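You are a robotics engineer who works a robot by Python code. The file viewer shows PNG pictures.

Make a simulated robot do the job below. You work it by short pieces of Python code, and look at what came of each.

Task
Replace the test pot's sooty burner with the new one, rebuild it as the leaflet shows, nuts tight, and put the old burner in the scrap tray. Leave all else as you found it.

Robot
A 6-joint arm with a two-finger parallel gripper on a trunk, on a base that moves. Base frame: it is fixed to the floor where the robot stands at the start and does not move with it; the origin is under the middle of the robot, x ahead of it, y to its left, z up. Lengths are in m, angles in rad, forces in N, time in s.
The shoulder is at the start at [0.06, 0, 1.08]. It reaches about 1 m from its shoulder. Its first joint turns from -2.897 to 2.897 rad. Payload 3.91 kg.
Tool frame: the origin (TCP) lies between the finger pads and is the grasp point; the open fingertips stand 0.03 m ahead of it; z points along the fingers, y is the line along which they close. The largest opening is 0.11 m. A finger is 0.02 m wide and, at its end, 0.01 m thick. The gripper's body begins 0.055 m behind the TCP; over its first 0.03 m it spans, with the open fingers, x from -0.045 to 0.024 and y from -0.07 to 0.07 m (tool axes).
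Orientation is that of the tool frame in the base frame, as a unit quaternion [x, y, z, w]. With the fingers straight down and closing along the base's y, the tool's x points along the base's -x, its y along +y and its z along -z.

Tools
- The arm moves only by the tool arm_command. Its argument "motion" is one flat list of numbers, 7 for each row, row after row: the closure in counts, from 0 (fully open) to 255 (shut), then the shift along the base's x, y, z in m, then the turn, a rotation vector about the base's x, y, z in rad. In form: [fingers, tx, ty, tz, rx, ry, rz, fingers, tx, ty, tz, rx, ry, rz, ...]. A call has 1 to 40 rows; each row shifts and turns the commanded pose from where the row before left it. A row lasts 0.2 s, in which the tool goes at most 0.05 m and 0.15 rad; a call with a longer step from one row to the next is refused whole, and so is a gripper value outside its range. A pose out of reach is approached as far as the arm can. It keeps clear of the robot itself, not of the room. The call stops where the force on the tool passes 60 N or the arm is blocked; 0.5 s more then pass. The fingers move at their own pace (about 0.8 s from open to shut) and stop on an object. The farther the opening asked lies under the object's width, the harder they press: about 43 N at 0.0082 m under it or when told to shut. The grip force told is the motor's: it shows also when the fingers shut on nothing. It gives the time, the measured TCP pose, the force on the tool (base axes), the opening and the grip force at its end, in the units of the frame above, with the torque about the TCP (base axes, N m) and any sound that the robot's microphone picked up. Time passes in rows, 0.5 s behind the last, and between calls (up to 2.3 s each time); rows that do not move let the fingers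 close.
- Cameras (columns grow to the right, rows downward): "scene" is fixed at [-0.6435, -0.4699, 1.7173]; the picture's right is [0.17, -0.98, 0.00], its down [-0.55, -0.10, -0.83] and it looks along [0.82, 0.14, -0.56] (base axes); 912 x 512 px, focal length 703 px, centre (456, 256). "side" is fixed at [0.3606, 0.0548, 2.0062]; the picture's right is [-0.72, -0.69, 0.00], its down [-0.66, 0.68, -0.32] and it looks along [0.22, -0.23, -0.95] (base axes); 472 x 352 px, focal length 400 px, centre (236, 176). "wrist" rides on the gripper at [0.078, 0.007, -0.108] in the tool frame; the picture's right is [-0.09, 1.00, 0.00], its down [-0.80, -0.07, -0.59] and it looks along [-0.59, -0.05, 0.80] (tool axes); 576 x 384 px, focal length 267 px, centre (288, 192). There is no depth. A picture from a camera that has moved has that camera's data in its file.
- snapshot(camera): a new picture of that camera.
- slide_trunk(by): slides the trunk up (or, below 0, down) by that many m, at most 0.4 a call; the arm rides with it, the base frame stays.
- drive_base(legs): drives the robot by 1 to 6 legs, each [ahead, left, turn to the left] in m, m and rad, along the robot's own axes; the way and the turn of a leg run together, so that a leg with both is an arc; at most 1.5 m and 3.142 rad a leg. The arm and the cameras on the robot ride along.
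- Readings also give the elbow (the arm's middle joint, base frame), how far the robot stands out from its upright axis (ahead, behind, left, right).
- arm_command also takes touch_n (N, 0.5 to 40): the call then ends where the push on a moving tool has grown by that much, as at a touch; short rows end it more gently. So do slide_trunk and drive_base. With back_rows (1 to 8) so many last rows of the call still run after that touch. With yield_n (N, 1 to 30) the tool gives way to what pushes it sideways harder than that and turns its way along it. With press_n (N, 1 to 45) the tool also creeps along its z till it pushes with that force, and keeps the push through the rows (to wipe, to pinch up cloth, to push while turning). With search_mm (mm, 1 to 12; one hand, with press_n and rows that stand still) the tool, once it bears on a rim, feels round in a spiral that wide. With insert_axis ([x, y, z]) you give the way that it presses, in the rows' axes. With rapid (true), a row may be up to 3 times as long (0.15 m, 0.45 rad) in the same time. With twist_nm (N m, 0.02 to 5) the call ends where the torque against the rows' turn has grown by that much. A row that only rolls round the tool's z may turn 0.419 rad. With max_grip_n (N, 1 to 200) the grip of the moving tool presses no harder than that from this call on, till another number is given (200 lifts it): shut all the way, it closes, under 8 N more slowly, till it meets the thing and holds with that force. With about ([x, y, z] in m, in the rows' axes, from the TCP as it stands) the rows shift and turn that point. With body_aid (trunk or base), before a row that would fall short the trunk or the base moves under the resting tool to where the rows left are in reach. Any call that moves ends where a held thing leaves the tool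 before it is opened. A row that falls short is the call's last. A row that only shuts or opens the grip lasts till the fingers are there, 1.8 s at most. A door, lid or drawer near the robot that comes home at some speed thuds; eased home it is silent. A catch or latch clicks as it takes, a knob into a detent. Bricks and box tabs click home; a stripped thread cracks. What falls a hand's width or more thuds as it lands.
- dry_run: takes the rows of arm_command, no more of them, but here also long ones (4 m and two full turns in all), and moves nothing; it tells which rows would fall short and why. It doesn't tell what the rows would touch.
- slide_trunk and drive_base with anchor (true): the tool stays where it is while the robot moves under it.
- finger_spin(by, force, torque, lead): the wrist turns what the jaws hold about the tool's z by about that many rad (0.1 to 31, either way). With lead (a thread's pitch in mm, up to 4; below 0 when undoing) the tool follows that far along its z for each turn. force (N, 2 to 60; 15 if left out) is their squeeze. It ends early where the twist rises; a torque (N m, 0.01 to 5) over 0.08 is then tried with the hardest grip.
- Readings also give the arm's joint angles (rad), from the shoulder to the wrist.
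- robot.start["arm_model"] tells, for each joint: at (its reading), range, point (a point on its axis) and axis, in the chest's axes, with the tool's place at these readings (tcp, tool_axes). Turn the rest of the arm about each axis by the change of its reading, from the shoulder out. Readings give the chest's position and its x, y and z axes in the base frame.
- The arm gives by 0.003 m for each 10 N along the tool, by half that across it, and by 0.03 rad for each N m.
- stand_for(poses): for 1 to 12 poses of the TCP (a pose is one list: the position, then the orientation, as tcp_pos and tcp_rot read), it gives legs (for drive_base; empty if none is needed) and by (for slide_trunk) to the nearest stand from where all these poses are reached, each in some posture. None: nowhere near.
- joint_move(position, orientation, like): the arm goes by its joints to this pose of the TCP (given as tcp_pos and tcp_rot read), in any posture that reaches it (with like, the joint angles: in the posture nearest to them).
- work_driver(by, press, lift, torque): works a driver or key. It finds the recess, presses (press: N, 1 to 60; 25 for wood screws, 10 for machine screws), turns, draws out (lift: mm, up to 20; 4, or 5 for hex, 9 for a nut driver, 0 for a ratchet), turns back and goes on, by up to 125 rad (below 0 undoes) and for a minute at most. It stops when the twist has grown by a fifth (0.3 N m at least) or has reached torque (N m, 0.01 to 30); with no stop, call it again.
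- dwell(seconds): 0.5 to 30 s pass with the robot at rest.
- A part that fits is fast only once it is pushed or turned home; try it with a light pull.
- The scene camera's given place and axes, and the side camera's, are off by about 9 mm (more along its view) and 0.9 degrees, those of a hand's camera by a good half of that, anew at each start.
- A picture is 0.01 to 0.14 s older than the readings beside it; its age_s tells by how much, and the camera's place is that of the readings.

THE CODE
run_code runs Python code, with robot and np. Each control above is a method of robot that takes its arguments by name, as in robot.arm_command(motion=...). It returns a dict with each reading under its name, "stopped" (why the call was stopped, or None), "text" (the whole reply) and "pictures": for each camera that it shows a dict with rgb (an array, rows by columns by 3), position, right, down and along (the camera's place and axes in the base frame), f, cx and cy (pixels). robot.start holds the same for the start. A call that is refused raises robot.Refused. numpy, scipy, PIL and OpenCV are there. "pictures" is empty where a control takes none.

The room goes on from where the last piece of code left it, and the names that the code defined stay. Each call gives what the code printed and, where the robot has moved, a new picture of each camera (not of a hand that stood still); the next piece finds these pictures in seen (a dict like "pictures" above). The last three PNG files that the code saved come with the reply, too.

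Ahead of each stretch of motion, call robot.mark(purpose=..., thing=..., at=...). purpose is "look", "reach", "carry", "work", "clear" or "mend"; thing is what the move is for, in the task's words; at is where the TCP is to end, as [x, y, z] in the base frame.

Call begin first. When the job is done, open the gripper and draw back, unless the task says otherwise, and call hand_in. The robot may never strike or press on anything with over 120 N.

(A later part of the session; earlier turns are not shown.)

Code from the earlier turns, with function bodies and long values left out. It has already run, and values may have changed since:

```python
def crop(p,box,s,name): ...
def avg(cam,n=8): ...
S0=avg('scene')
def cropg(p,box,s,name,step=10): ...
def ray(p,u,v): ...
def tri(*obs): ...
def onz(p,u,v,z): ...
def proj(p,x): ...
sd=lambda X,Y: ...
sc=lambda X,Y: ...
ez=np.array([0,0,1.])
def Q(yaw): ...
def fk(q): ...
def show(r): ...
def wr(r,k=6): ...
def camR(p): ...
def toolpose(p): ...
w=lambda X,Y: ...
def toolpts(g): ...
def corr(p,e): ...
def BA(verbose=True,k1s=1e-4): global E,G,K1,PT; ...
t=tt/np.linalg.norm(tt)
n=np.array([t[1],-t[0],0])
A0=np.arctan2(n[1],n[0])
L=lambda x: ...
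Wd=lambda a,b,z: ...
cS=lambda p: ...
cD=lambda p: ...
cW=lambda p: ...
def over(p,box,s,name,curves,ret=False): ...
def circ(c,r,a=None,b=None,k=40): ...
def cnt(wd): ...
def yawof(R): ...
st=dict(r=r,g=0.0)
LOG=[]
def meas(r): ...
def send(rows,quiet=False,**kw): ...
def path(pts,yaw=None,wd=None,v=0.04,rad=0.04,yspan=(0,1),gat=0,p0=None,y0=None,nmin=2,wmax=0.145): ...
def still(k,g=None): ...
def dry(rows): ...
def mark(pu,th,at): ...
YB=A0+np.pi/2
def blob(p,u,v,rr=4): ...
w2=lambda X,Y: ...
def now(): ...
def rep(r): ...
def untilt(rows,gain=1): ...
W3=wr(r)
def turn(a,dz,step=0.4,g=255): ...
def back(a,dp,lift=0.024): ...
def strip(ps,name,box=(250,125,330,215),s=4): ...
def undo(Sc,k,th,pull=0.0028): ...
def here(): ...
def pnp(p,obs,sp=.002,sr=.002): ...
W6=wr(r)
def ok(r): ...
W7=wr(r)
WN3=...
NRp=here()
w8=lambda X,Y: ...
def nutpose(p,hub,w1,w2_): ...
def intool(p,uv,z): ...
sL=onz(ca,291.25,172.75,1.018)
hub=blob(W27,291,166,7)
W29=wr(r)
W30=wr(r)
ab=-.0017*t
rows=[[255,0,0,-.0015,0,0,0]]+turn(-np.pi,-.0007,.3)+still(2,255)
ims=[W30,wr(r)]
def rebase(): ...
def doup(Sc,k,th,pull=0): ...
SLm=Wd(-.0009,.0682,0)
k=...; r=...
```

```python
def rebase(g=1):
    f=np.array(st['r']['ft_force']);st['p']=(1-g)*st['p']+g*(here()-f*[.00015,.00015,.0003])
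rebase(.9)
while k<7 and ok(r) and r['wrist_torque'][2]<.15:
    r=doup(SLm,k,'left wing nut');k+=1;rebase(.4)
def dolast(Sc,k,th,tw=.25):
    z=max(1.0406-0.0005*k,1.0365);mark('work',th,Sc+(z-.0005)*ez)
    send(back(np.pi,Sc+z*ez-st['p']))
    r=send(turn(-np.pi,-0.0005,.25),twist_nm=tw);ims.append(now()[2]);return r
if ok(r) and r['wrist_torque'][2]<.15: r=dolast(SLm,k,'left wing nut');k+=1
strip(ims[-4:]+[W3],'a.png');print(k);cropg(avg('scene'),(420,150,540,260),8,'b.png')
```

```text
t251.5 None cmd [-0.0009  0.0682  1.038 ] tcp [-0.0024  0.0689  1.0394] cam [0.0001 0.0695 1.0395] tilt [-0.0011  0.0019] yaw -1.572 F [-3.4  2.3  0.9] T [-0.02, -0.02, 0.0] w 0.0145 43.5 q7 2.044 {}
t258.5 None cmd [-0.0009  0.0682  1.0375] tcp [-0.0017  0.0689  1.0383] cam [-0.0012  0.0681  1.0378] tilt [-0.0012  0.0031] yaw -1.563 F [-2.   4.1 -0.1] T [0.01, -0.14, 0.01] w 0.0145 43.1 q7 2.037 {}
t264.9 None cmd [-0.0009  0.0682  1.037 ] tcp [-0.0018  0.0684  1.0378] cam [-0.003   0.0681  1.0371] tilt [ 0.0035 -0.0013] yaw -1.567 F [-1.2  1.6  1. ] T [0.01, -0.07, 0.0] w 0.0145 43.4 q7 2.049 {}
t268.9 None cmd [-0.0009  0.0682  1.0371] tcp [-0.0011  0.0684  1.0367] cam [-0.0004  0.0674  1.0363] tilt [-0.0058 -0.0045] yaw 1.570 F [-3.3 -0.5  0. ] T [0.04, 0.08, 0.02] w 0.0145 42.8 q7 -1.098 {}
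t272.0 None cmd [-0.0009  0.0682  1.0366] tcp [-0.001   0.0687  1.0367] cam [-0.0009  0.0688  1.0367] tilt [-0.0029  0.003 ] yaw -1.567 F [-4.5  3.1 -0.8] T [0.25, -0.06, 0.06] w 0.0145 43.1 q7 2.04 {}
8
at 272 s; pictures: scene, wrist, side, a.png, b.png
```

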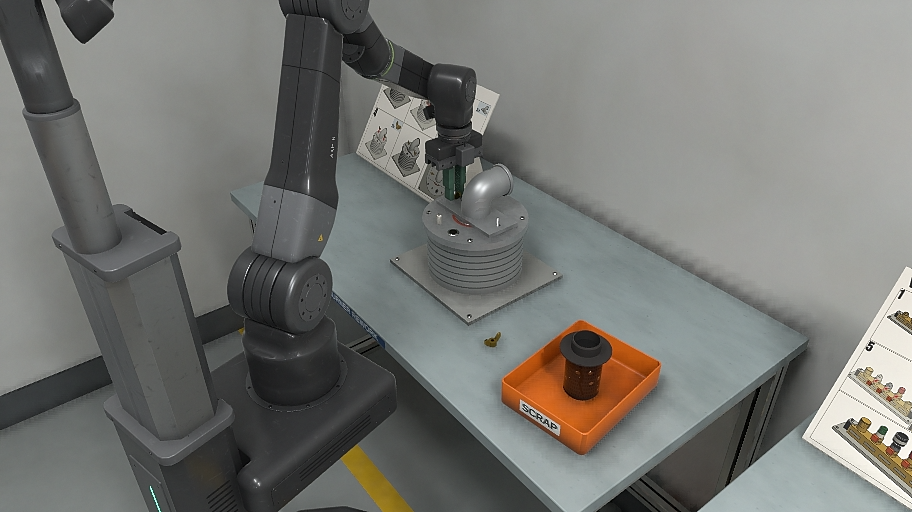

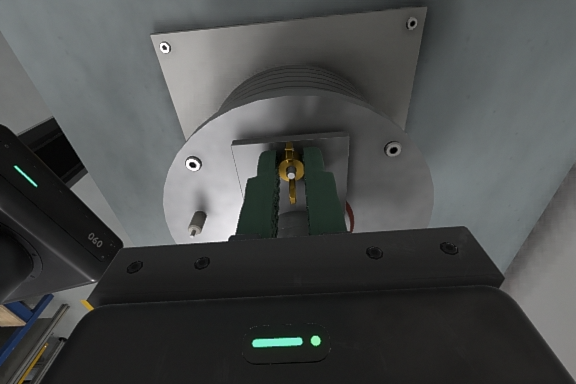

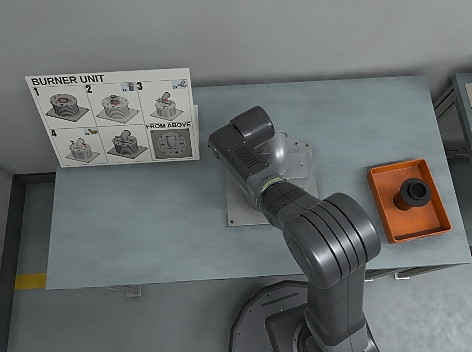

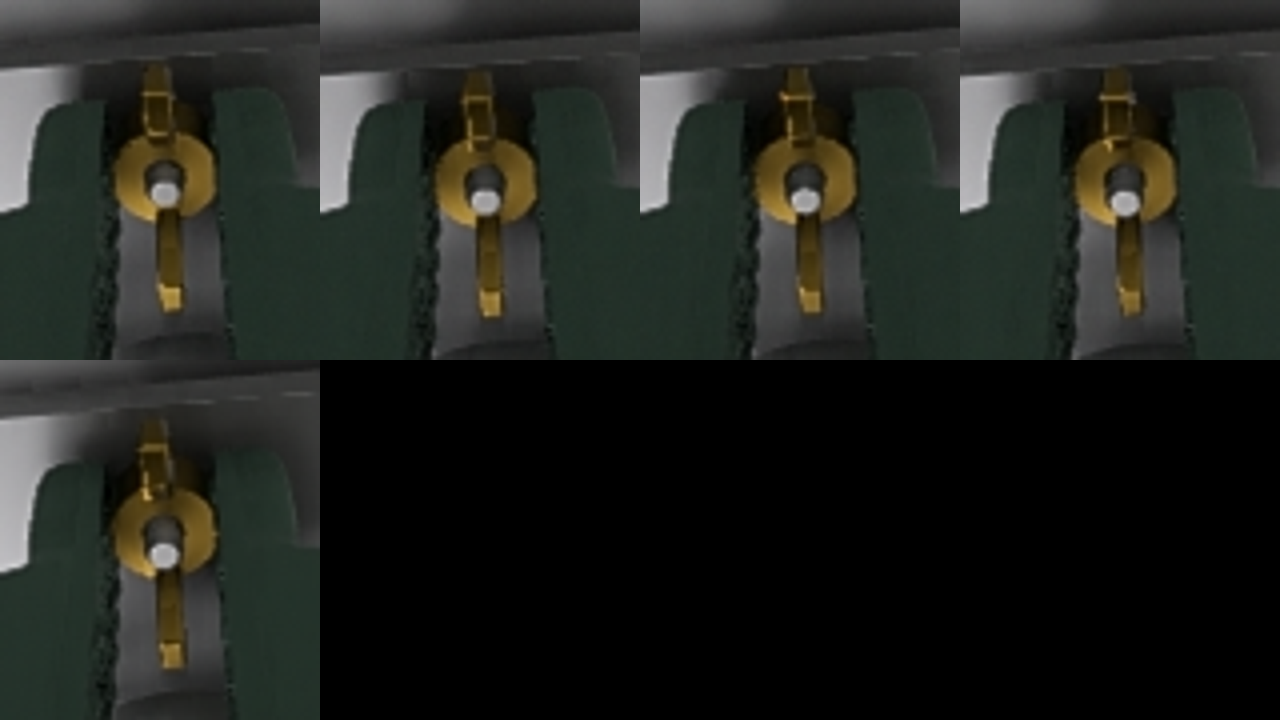

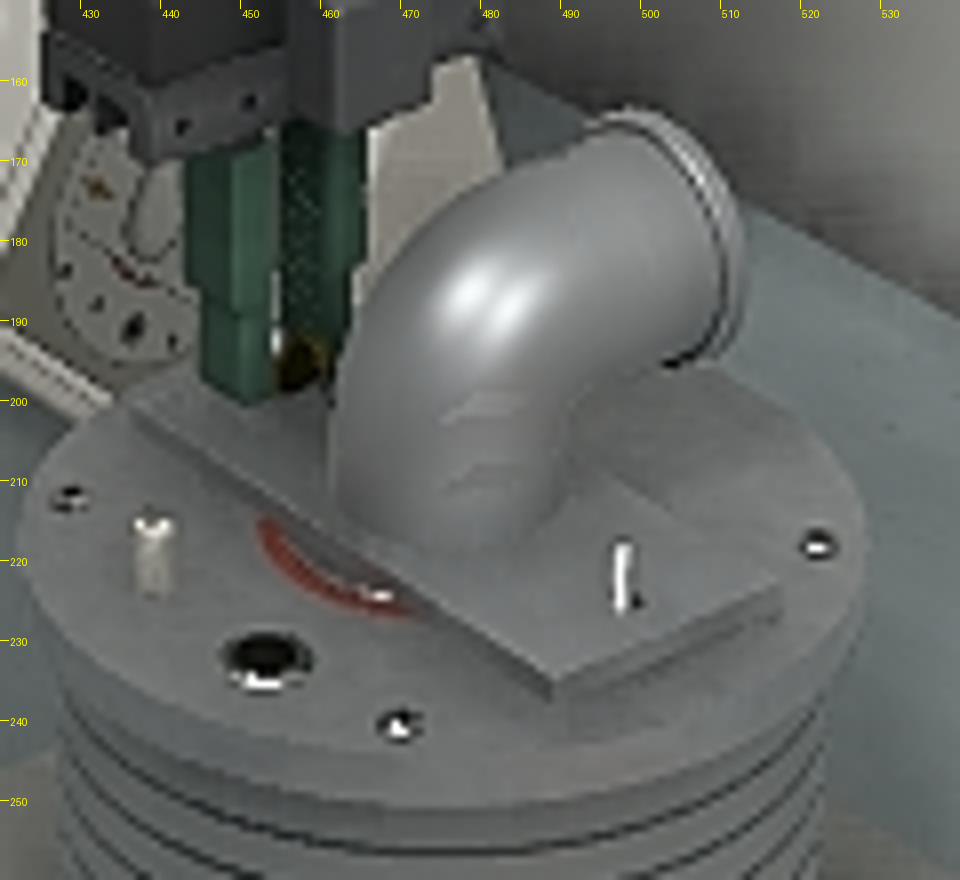

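```python
r=send(turn(-.75,-0.0001,.12),twist_nm=.3);ims.append(now()[2])
strip(ims[-2:],'a.png',s=6);cropg(avg('scene'),(420,150,540,260),8,'b.png')
```

```text
t273.8 None cmd [-0.0009  0.0682  1.0365] tcp [-0.0007  0.0687  1.0366] cam [-0.002   0.0694  1.0362] tilt [-0.0014  0.0015] yaw -2.315 F [-2.   1.6  0.5] T [-0.02, -0.06, 0.05] w 0.0145 42.2 q7 2.787 {}
at 274 s; pictures: scene, wrist, side, a.png, b.png
```

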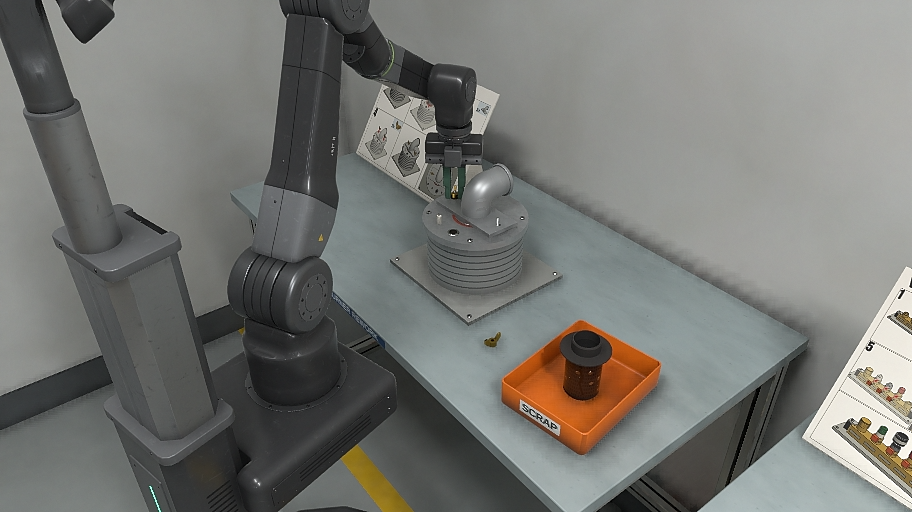

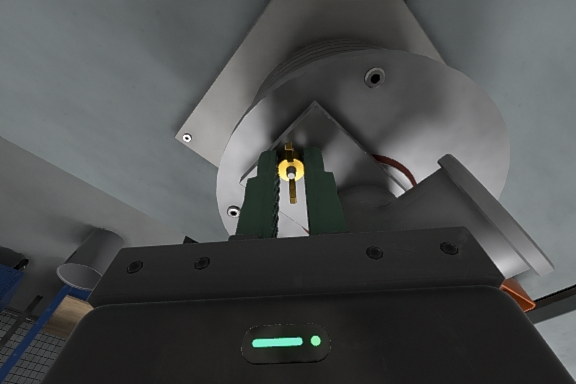

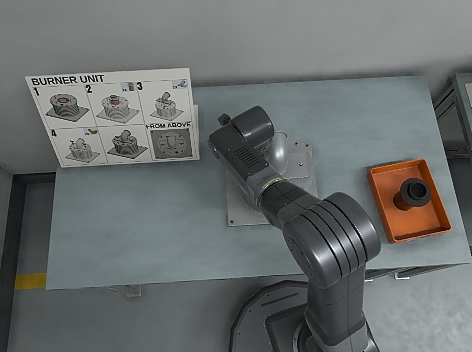

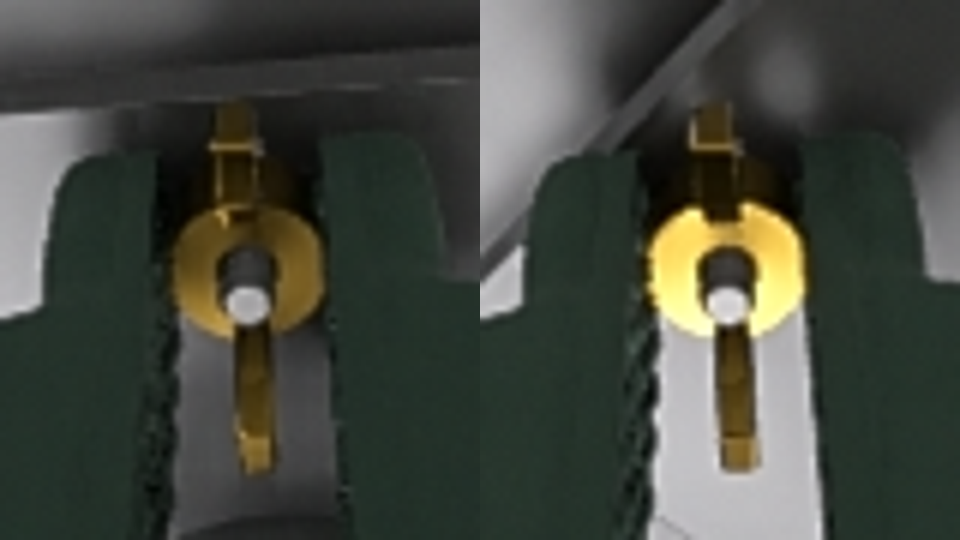

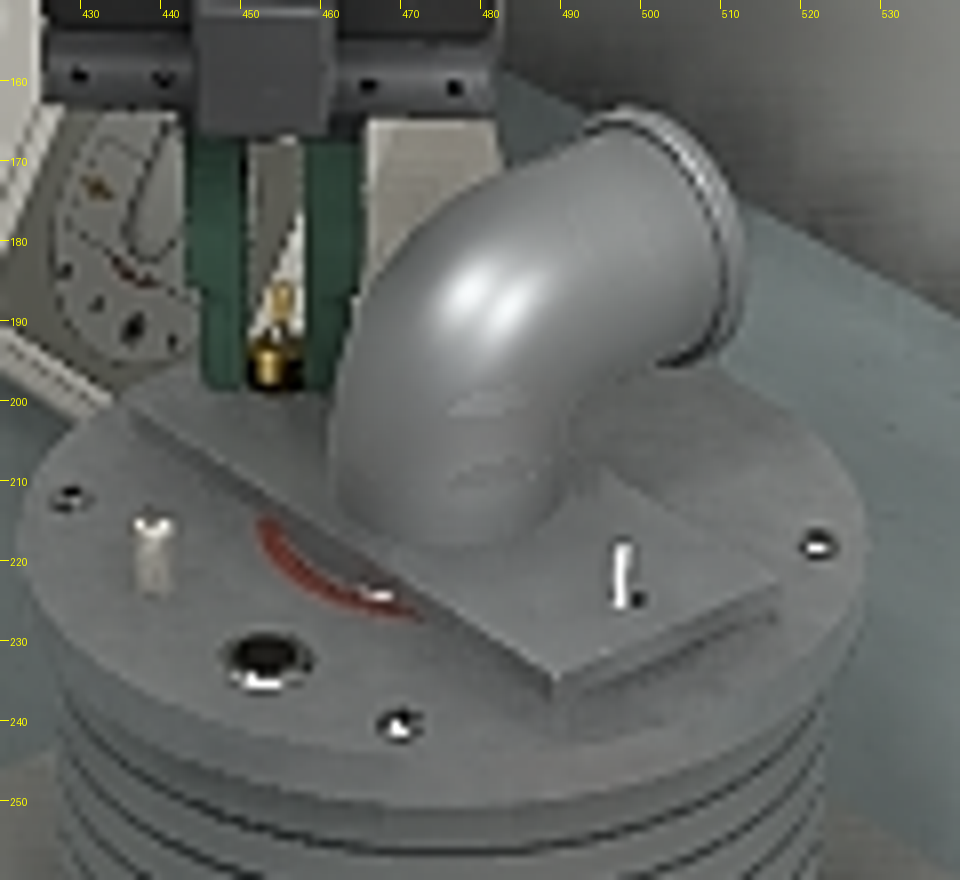

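```python
S6=avg('scene');YL=st['yaw'];print(YL-A0)
mark('clear','left wing nut',SLm+1.08*ez)
r=send(still(1,cnt(.027)));WL=wr(r);rebase()
mark('reach','right wing nut',NRp)
rows=untilt(path([SLm+1.15*ez,NRp*[1,1,0]+1.12*ez,NRp*[1,1,0]+.92*ez],A0+.04,rad=0.06,yspan=(.08,.85)),.4)
r=send(rows);W31=wr(r);cropg(W31,(200,80,380,240),6,'a.png');S7=avg('scene')
strip([S0,S6,S7],'b.png',(470,200,525,245),8)
```

```text
-2.3207963267948957
t274.8 None cmd [-0.0009  0.0682  1.0365] tcp [0.0009 0.0689 1.0367] cam [-0.0006  0.0678  1.0371] tilt [-0.0022  0.002 ] yaw -2.323 F [-0.1  0.4 -0.1] T [-0.02, 0.01, 0.0] w 0.0269 0.0 q7 2.796 {'mean force': [-0.17, 0.63, -0.38]}
t280.7 None cmd [-0.1236 -0.2023  0.92  ] tcp [-0.1223 -0.2024  0.9202] cam [-0.1226 -0.2028  0.9218] tilt [0.001  0.0023] yaw 0.038 F [-0.5 -0.8 -0.2] T [-0.01, -0.03, -0.03] w 0.0269 0.1 q7 -0.175 {}
at 281 s; pictures: scene, wrist, side, a.png, b.png
```

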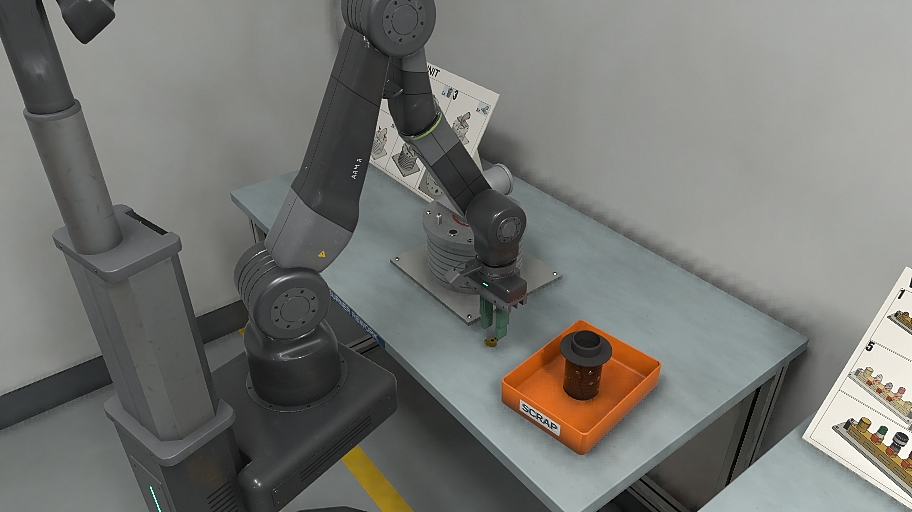

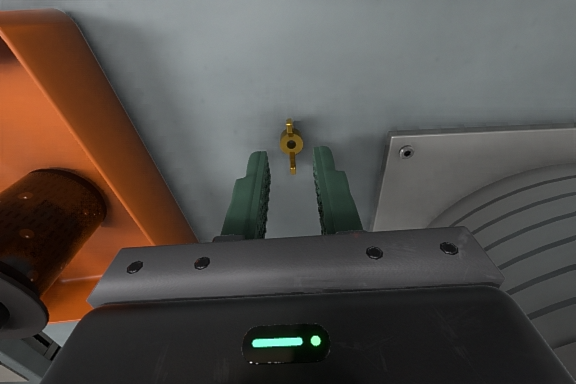

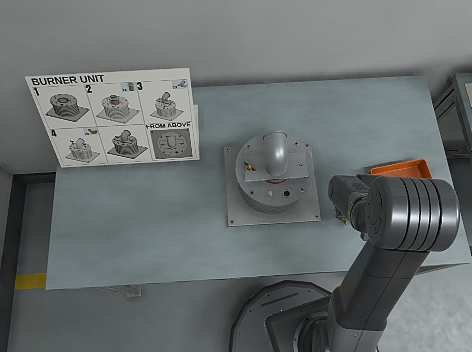

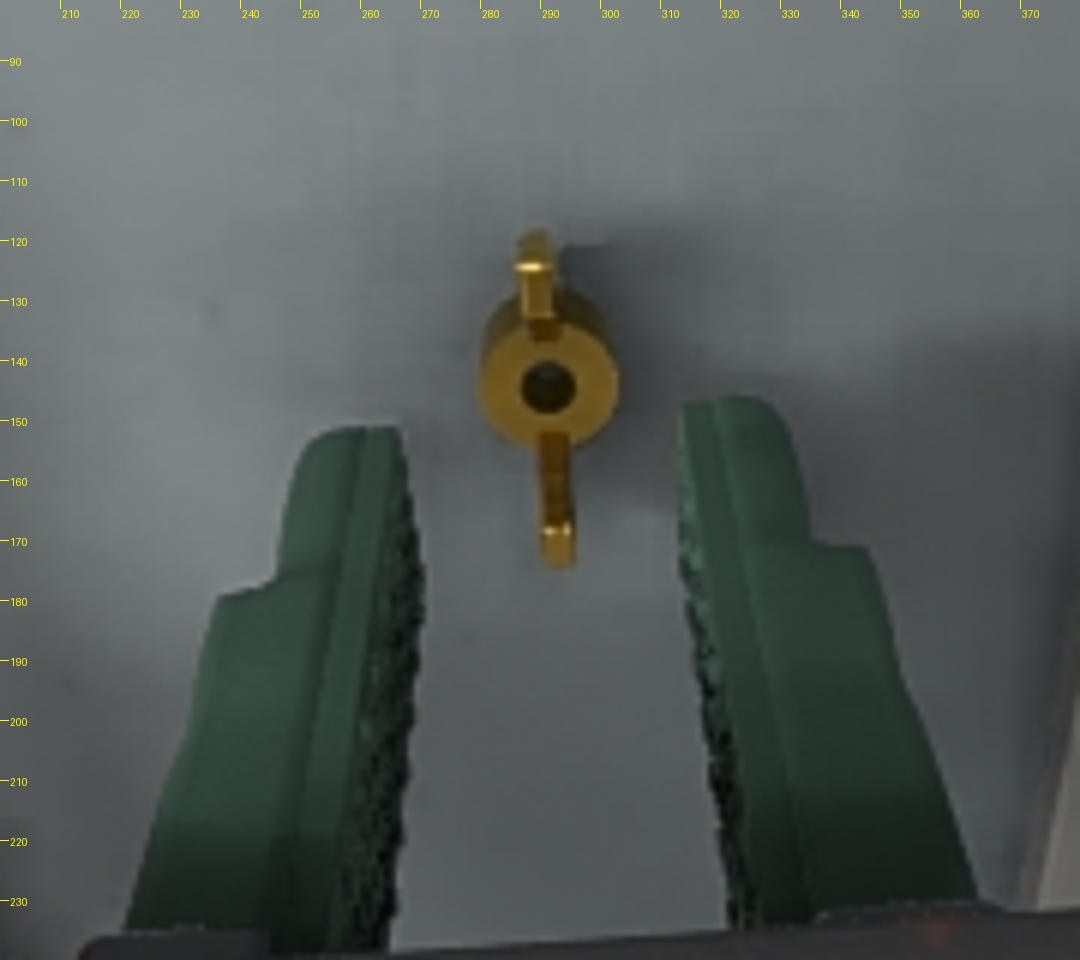

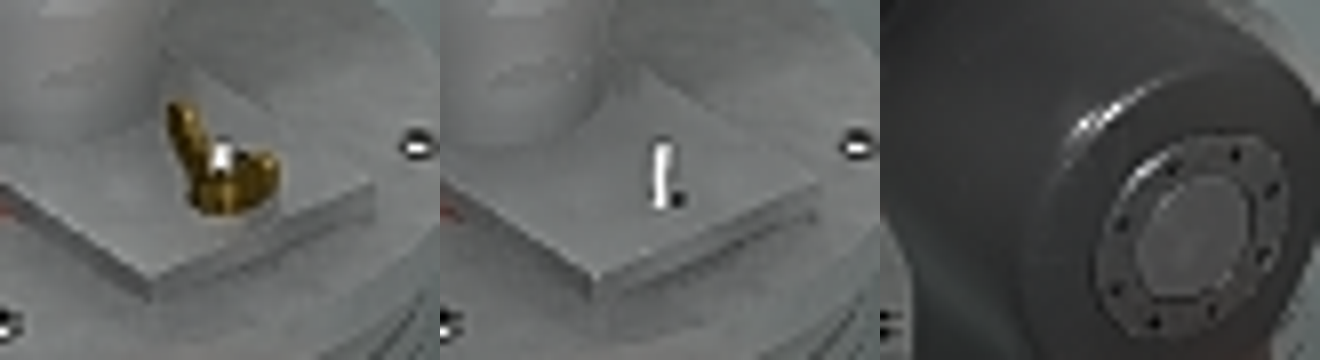

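```python
dv,dy=nutpose(W31,blob(W31,*w2(549,387),6),w2(533,267),w2(559,531));dv=dv-.0012*n;print(dv@n,dv@t,dy)
st['p']=here()
r=send(path([(st['p']+dv)*[1,1,0]+.8922*ez],st['yaw']+dy,v=.01)+still(1)+still(1,255));W32=wr(r)
assert .0135<r['grip_width']<.0165
hubR=blob(W32,291,168.5,7);xo=intool(W32,hubR,.0245)[0]+.0013;print(hubR,xo)
SRm=Wd(-.0017,-.0680,0)
st['p']=here()
mark('carry','right wing nut',SRm+1.041*ez)
r=send(untilt(path([NRp*[1,1,0]+1.09*ez,SRm+1.10*ez,SRm+xo*t+1.0575*ez],YB,rad=0.06,yspan=(0.15,.9)),.4))
W33=wr(r);strip([WN3,W32,W33],'a.png',s=5);cropg(W33,(160,40,460,220),4,'c.png',20);cropg(W7,(160,40,460,220),4,'b.png',20)
```

```text
-0.0012703313052458587 0.000645306311938584 0.007019451105753638
t282.7 None cmd [-0.1237 -0.2019  0.8922] tcp [-0.1244 -0.2022  0.8905] cam [-0.1258 -0.2015  0.8919] tilt [-0.0038  0.0028] yaw 0.049 F [ 0.2  0.5 -0.5] T [0.0, 0.04, 0.02] w 0.0147 43.1 q7 -0.183 {'mean force': [0.12, -0.27, -0.06]}
(np.float64(291.46946636164154), np.float64(171.64379756291143)) -0.00167452478085454
t286.6 None cmd [-0.0017 -0.0697  1.0575] tcp [-0.0028 -0.0706  1.0579] cam [-0.0025 -0.0694  1.0585] tilt [0.0009 0.0048] yaw 1.570 F [ 0.3 -0.4  0.2] T [0.0, -0.01, -0.02] w 0.0147 42.4 q7 -1.381 {}
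at 287 s; pictures: scene, wrist, side, a.png, c.png, b.png
```

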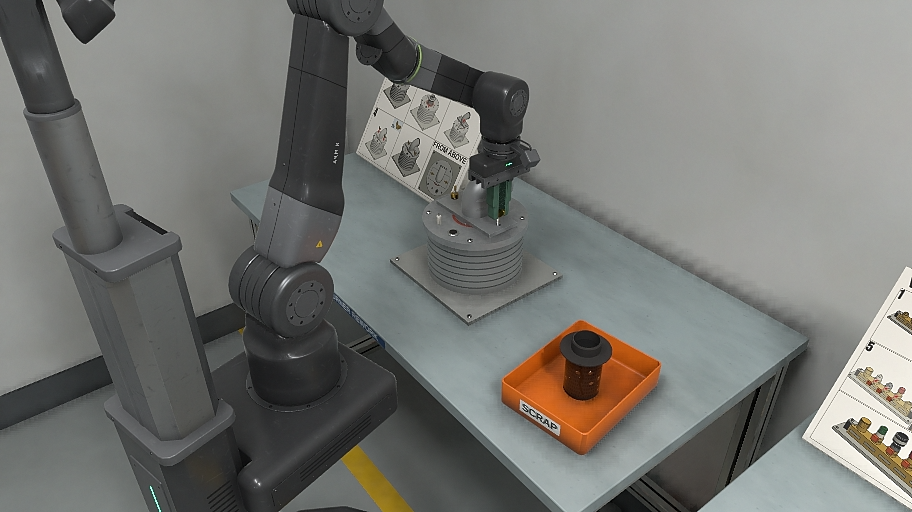

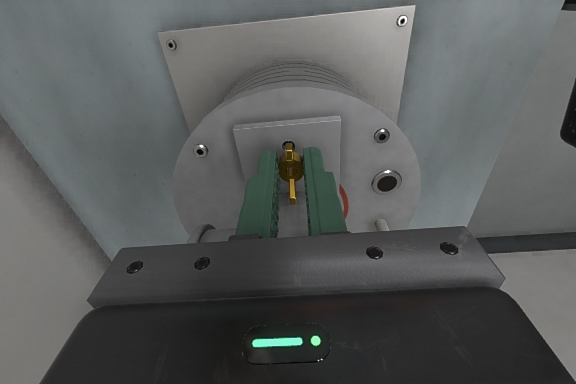

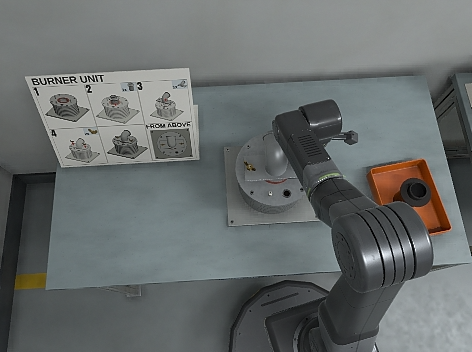

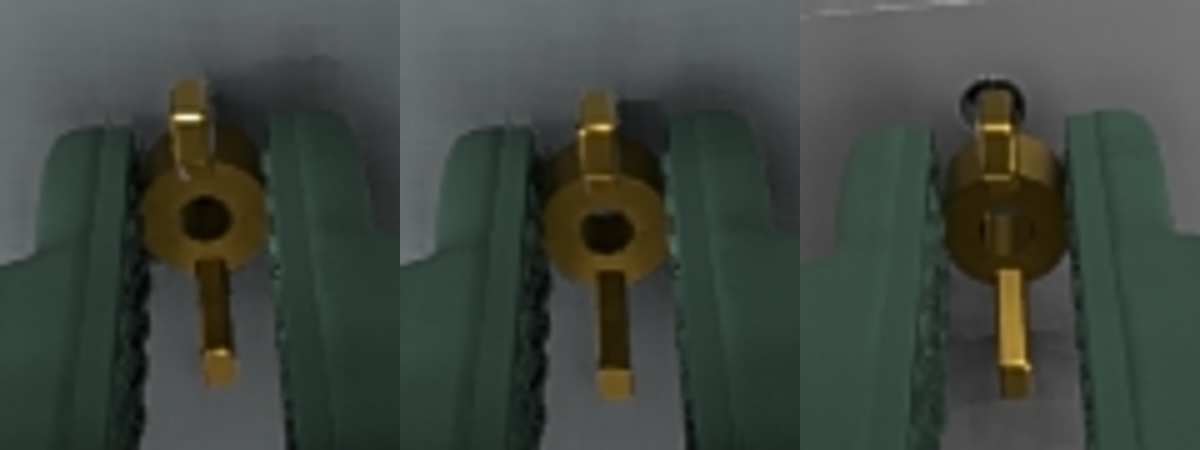

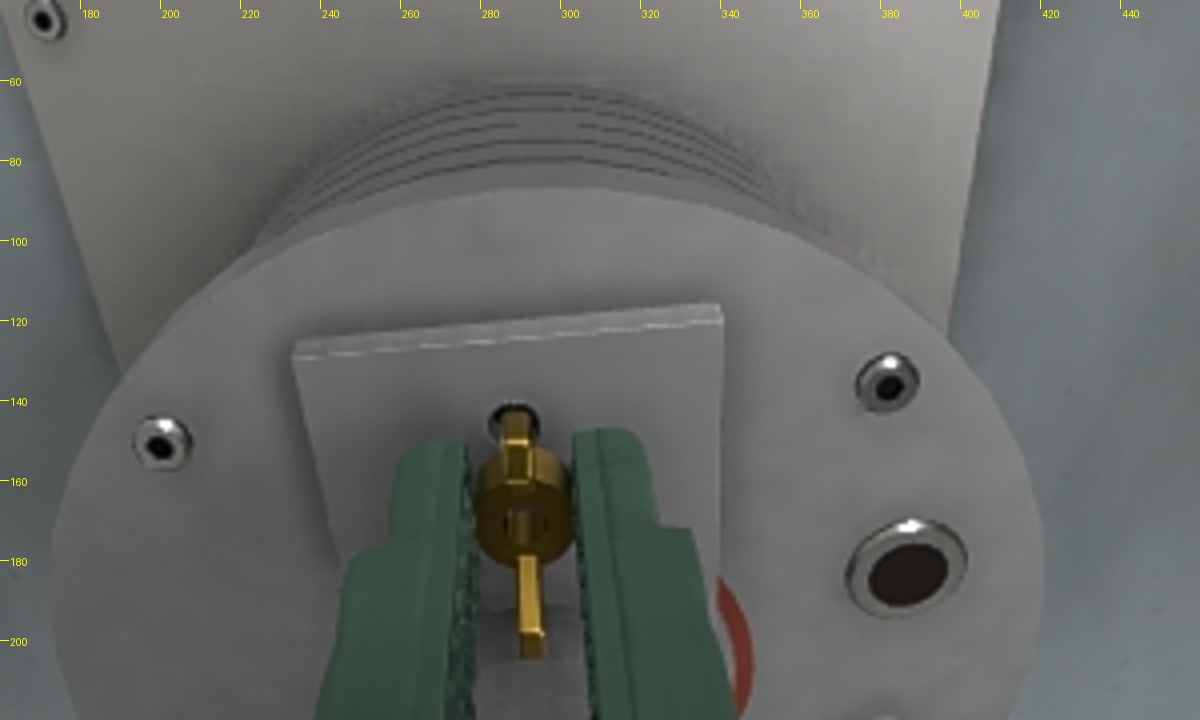

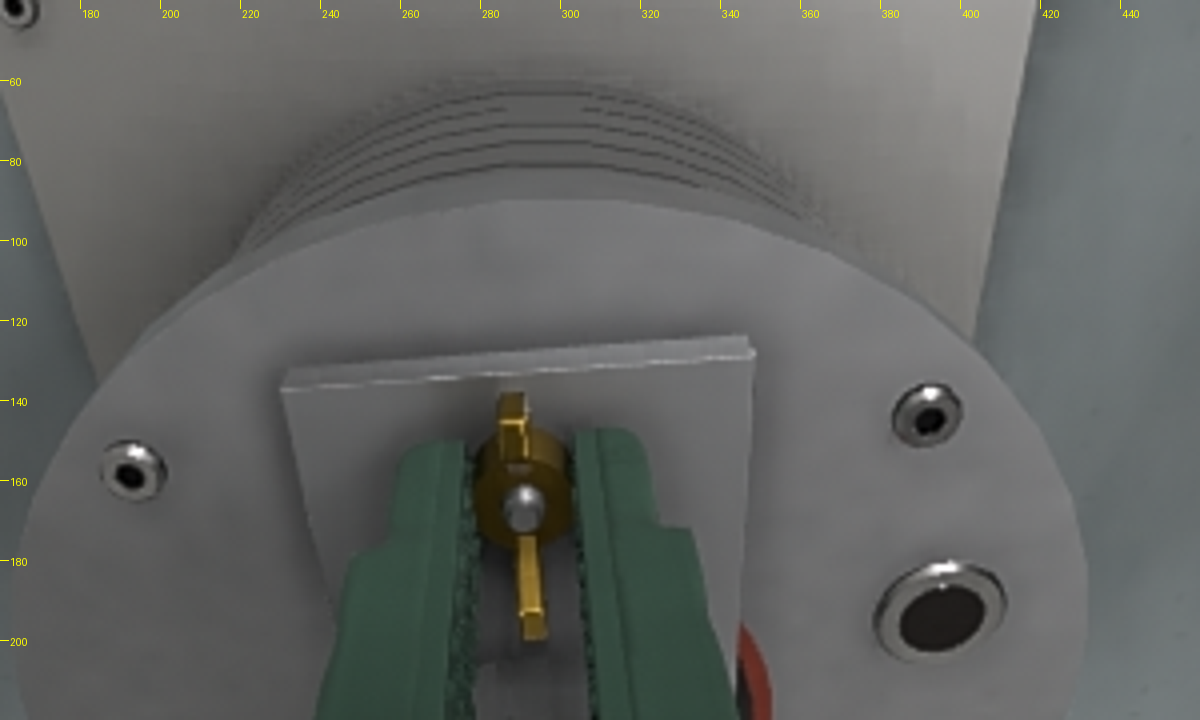

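```python
o_,c_=pnp(W30,dict(lBL=blob(W30,193,155),lFL=blob(W30,392.3,138)));print('left check',L(onz(c_,*hub,o_[2]-.0245)),L(sL),L(onz(c_,290.8,167.3,1.018)))
oa,ca=pnp(W7,dict(lBR=blob(W7,192.5,159),lFR=blob(W7,392.5,145)))
sR=onz(ca,291,168.7,1.018);print('stud',L(sR),'tcp',L(oa))
ob,cb=pnp(W33,dict(lBR=blob(W33,200,151.7),lFR=blob(W33,382.3,137)))
hubR=(291.4,171.1)
nu=onz(cb,*hubR,ob[2]-.0237);print('nut',L(nu),'tcp',L(ob),L(here()),intool(W33,hubR,.0237))
```

```text
pnp [-0.0006 -0.0005 -0.0013 -0.0001 -0.      0.0001] [ 0.  0. -0. -0.]
left check [-0.0007  0.0695  1.0155] [-0.0009  0.0688  1.018 ] [-0.0008  0.0687  1.018 ]
pnp [ 0.0003 -0.0004 -0.0005 -0.0002 -0.0002  0.0005] [ 0.   0.1 -0.  -0.1]
stud [-0.0005 -0.0678  1.018 ] tcp [-0.0005 -0.0661  1.0381]
pnp [ 0.0003 -0.0007 -0.0015 -0.0002 -0.0001  0.0003] [ 0.1  0.1 -0.1 -0.1]
nut [-0.0018 -0.0675  1.0332] tcp [-0.0018 -0.0697  1.0569] [-0.0026 -0.07    1.0582] [-0.0021  0.      0.0237]
at 287 s; pictures: none, as the robot has not moved
```

```python
dv=.0014*n+.0006*t
r=send([[255,*(dv-.0015*ez),0,0,0]]+[[255,0,0,-.0015,0,0,0]]*13,touch_n=6)
W34=wr(r);strip([W33,W34],'a.png',s=6)
```

```text
t289.9 stopped in row 14: the force on the tool changed by as much as was asked; the commanded pose now lies on the row's line, as far along as the tool got cmd [-0.001  -0.0686  1.041 ] tcp [-0.001  -0.0686  1.041 ] cam [-0.001  -0.0682  1.0408] tilt [-0.0032  0.004 ] yaw 1.570 F [-3.4 -0.4  2.1] T [0.04, 0.07, 0.0] w 0.0147 43.3 q7 -1.379 {'stopped in row 14': "the force on the tool changed by as much as was asked; the commanded pose now lies on the row's line, as far along as the tool got"}
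at 290 s; pictures: scene, wrist, side, a.png
```

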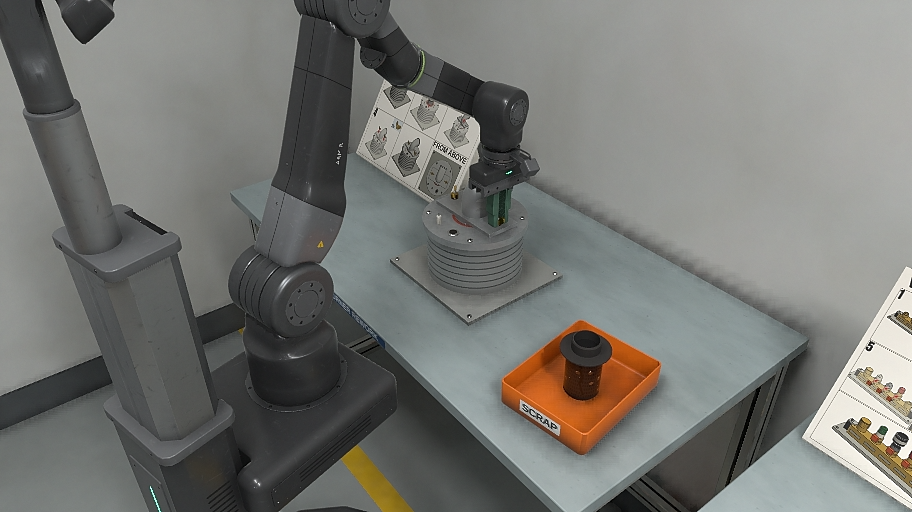

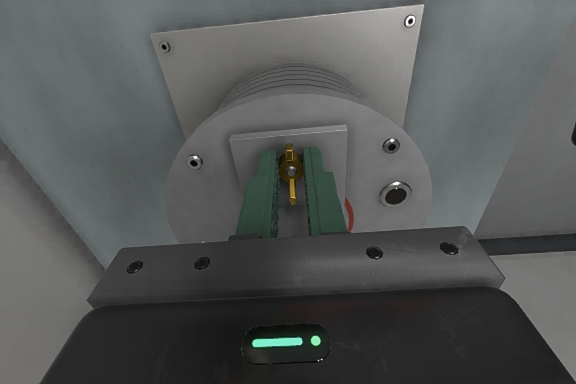

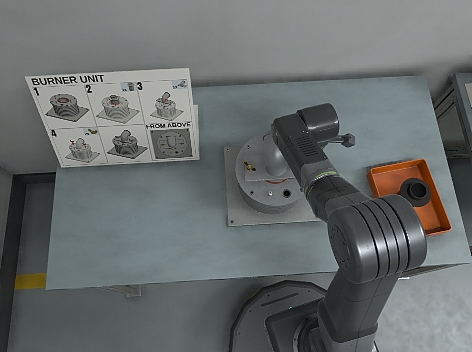

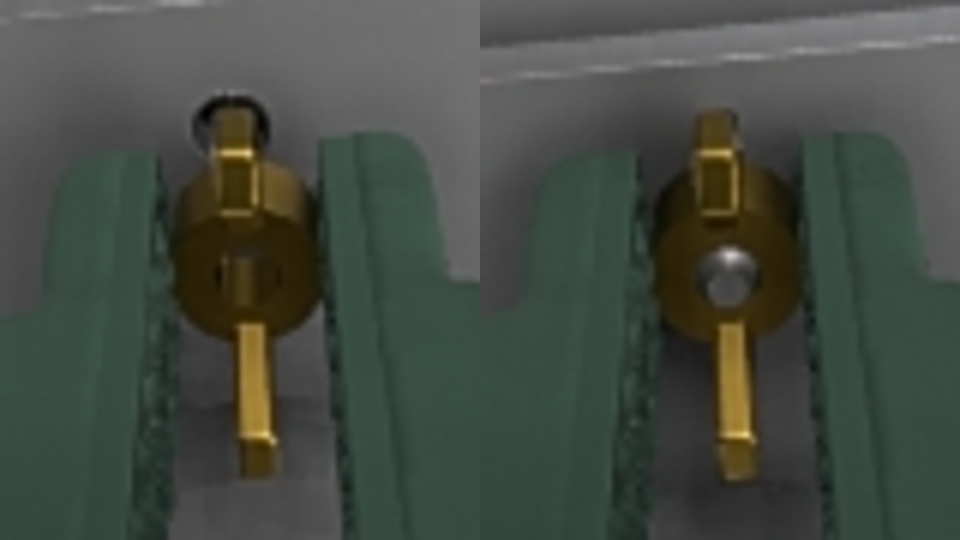

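```python
st['yaw']=YB;rebase()
mark('work','right wing nut',SRm+1.0365*ez)
rows=[[255,*(-.0004*n-.001*ez),0,0,0]]+turn(-np.pi,-.0007,.3)
r=send(rows,twist_nm=0.4,about=(.0006*t).tolist());ims=[W34,now()[2]];k=1
SRm=Wd(-.0015,-.0678,0)
if ok(r):
    rebase();r=doup(SRm,1,'right wing nut',.003);k=2
    if r['ft_force'][2]<-2.5:
        while k<6 and ok(r) and r['wrist_torque'][2]<.15:
            rebase(.5);r=doup(SRm,k,'right wing nut');k+=1
strip(ims,'a.png');print(k)
```

```text
t292.9 None cmd [-0.0009 -0.0683  1.0386] tcp [-0.0009 -0.0669  1.0396] cam [-0.002  -0.0678  1.0401] tilt [0.0008 0.0002] yaw -1.568 F [-3.   3.2  4.6] T [0.01, -0.04, 0.05] w 0.0147 42.9 q7 1.77 {}
t299.8 None cmd [-0.0015 -0.0678  1.0425] tcp [-0.0009 -0.0672  1.0391] cam [-0.0023 -0.0676  1.0389] tilt [-0.0044  0.0042] yaw -1.574 F [-1.5  2.3 -8.2] T [0.05, -0.07, 0.03] w 0.0147 42.6 q7 1.77 {'mean force': [0.62, 2.72, -7.42]}
t306.3 None cmd [-0.0015 -0.0678  1.039 ] tcp [-0.0025 -0.0682  1.0393] cam [-0.0015 -0.068   1.0391] tilt [-0.0034  0.0007] yaw -1.576 F [-2.6 -0.5  2.3] T [0.0, -0.05, 0.01] w 0.0147 43.2 q7 1.773 {}
t312.2 None cmd [-0.0015 -0.0678  1.0385] tcp [-0.0019 -0.0677  1.0364] cam [-0.0016 -0.0693  1.0374] tilt [-0.0017 -0.0005] yaw -1.576 F [-2.2 -1.  -0.3] T [-0.03, -0.06, 0.0] w 0.0147 42.8 q7 1.777 {}
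t318.2 None cmd [-0.0015 -0.0678  1.038 ] tcp [-0.0025 -0.0684  1.0386] cam [-0.0017 -0.0689  1.0386] tilt [-0.0047  0.0016] yaw -1.580 F [-3.  -1.2  1.5] T [-0.01, -0.01, 0.03] w 0.0147 43.3 q7 1.775 {}
t324.3 None cmd [-0.0015 -0.0678  1.0375] tcp [-0.001  -0.0694  1.0383] cam [-0.0018 -0.0692  1.0386] tilt [-0.0014 -0.0054] yaw -1.572 F [-2.3 -4.3  2.5] T [-0.04, -0.04, 0.04] w 0.0147 42.8 q7 1.777 {}
6
at 324 s; pictures: scene, wrist, side, a.png
```

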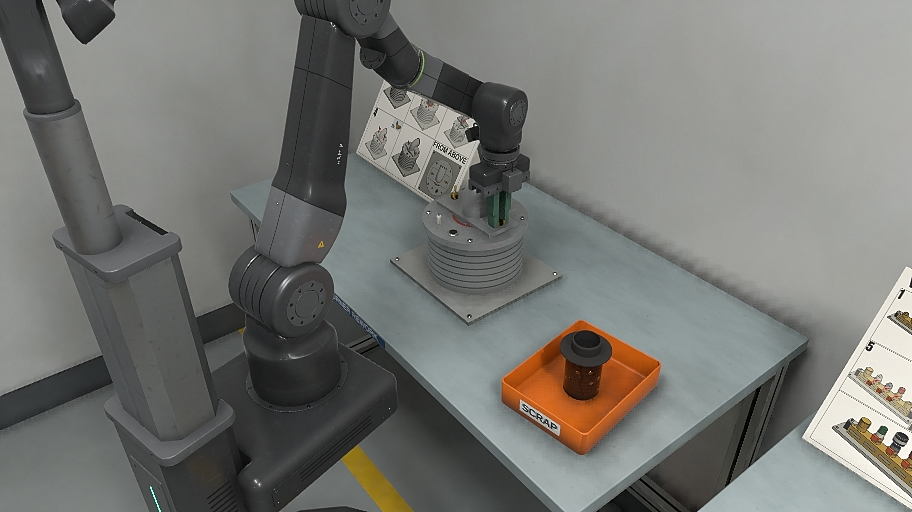

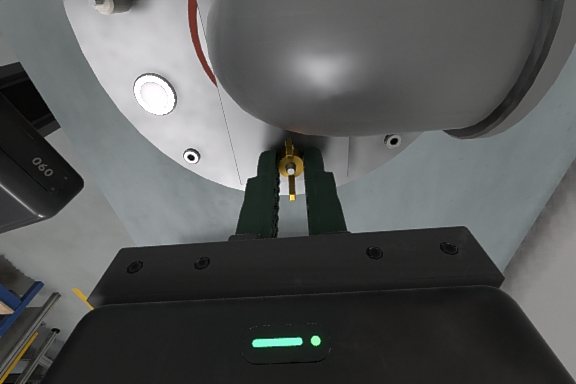

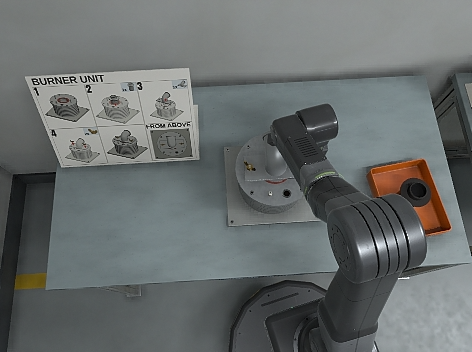

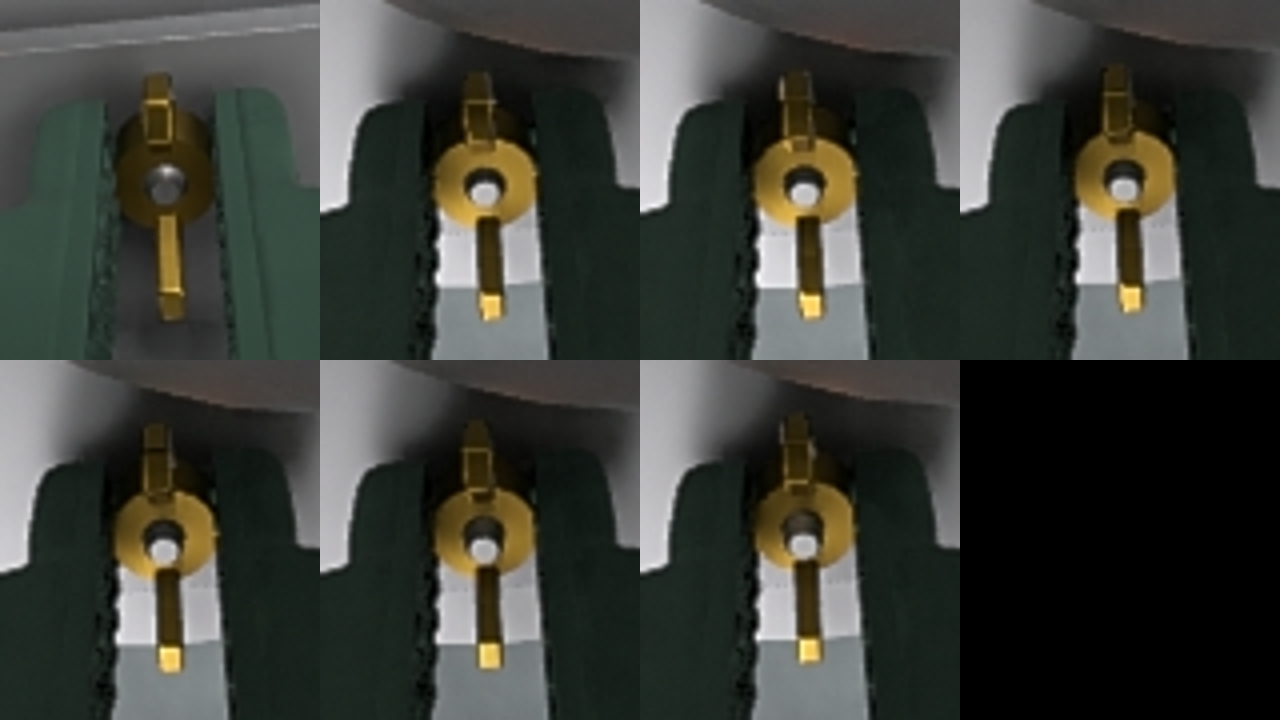

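```python
SRm=Wd(-.0017,-.0682,0)
while k<10 and ok(r) and r['wrist_torque'][2]<.15:
    rebase(.4);r=dolast(SRm,k,'right wing nut',.25);k+=1
strip(ims[-3:]+[W6],'a.png');print(k);cropg(avg('scene'),(420,150,540,260),8,'b.png');print(LOG[-1])
```

```text
t329.6 None cmd [-0.0017 -0.0682  1.0376] tcp [-0.0023 -0.0682  1.0369] cam [-0.0013 -0.0667  1.0381] tilt [-0.0002  0.0004] yaw 1.568 F [ 0.8  0.5 -0.4] T [0.02, 0.03, 0.03] w 0.0147 43.2 q7 -1.374 {}
t333.3 None cmd [-0.0017 -0.0682  1.0371] tcp [-0.0017 -0.068   1.0362] cam [-0.0005 -0.0675  1.0356] tilt [ 0.0017 -0.002 ] yaw -1.574 F [ 3.  -1.1 -3.8] T [-0.05, -0.01, -0.01] w 0.0147 43.2 q7 1.775 {}
t337.4 None cmd [-0.0017 -0.0682  1.0371] tcp [-0.0012 -0.0676  1.0394] cam [-0.0017 -0.0669  1.0384] tilt [-0.0019 -0.0012] yaw 1.570 F [ 2.4 -0.2 -0.4] T [-0.07, -0.09, -0.01] w 0.0147 43.0 q7 -1.374 {}
t340.7 None cmd [-0.0017 -0.0682  1.0366] tcp [-0.0013 -0.0675  1.0389] cam [-0.0008 -0.0686  1.0398] tilt [-0.0002 -0.0007] yaw -1.570 F [ 2.5 -0.   2.7] T [-0.03, -0.02, 0.12] w 0.0147 43.4 q7 1.772 {}
t344.8 None cmd [-0.0017 -0.0682  1.0366] tcp [-0.0023 -0.0668  1.0383] cam [-0.0012 -0.067   1.0374] tilt [ 0.003  -0.0031] yaw 1.568 F [ 3.8 -0.2 -0.9] T [-0.01, 0.02, -0.02] w 0.0147 43.2 q7 -1.365 {}
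t347.7 stopped in row 7: the torque grew by the amount asked; the commanded pose is now the measured one cmd [-0.0024 -0.0687  1.0381] tcp [-0.0024 -0.0687  1.0381] cam [-0.0015 -0.0685  1.0393] tilt [0.0042 0.0015] yaw 0.177 F [-0.3  1.4  0. ] T [-0.04, -0.01, -0.06] w 0.014 43.4 q7 0.021 {'stopped in row 7': 'the torque grew by the amount asked; the commanded pose is now the measured one'}
9
time: 347.7
tcp_pos: [0.5052, -0.3445, 1.0381]
tcp_rot: [0.278, 0.961, 0.0, 0.002]
ft_force: [0.7, 1.2, 0.0]
wrist_torque: [-0.04, -0.01, -0.06]
grip_width: 0.014
gripper_force: 43.4
joint angles: [0.035, 0.522, 0.0, 1.609, 0.0, 1.005, 0.021]
elbow: [0.3003, -0.1409, 1.478]
joints allow a turn about the tool's z of: [2.967, -2.967]
trunk travel left (down, up): [-0.495, 0.045]
robot x, y, heading: [0.0986, -0.0308, -0.509]
stands out: [0.555, 0.28, 0.28, 0.28]
chest position: [0.1005, -0.0262, 1.0791]
chest axes: [[0.8738, -0.4862, -0.0011], [0.4862, 0.8738, 0.0001], [0.0009, -0.0006, 1.0]]
stopped in row 7: the torque grew by the amount asked; the commanded pose is now the measured one
at 348 s; pictures: scene, wrist, side, a.png, b.png
```

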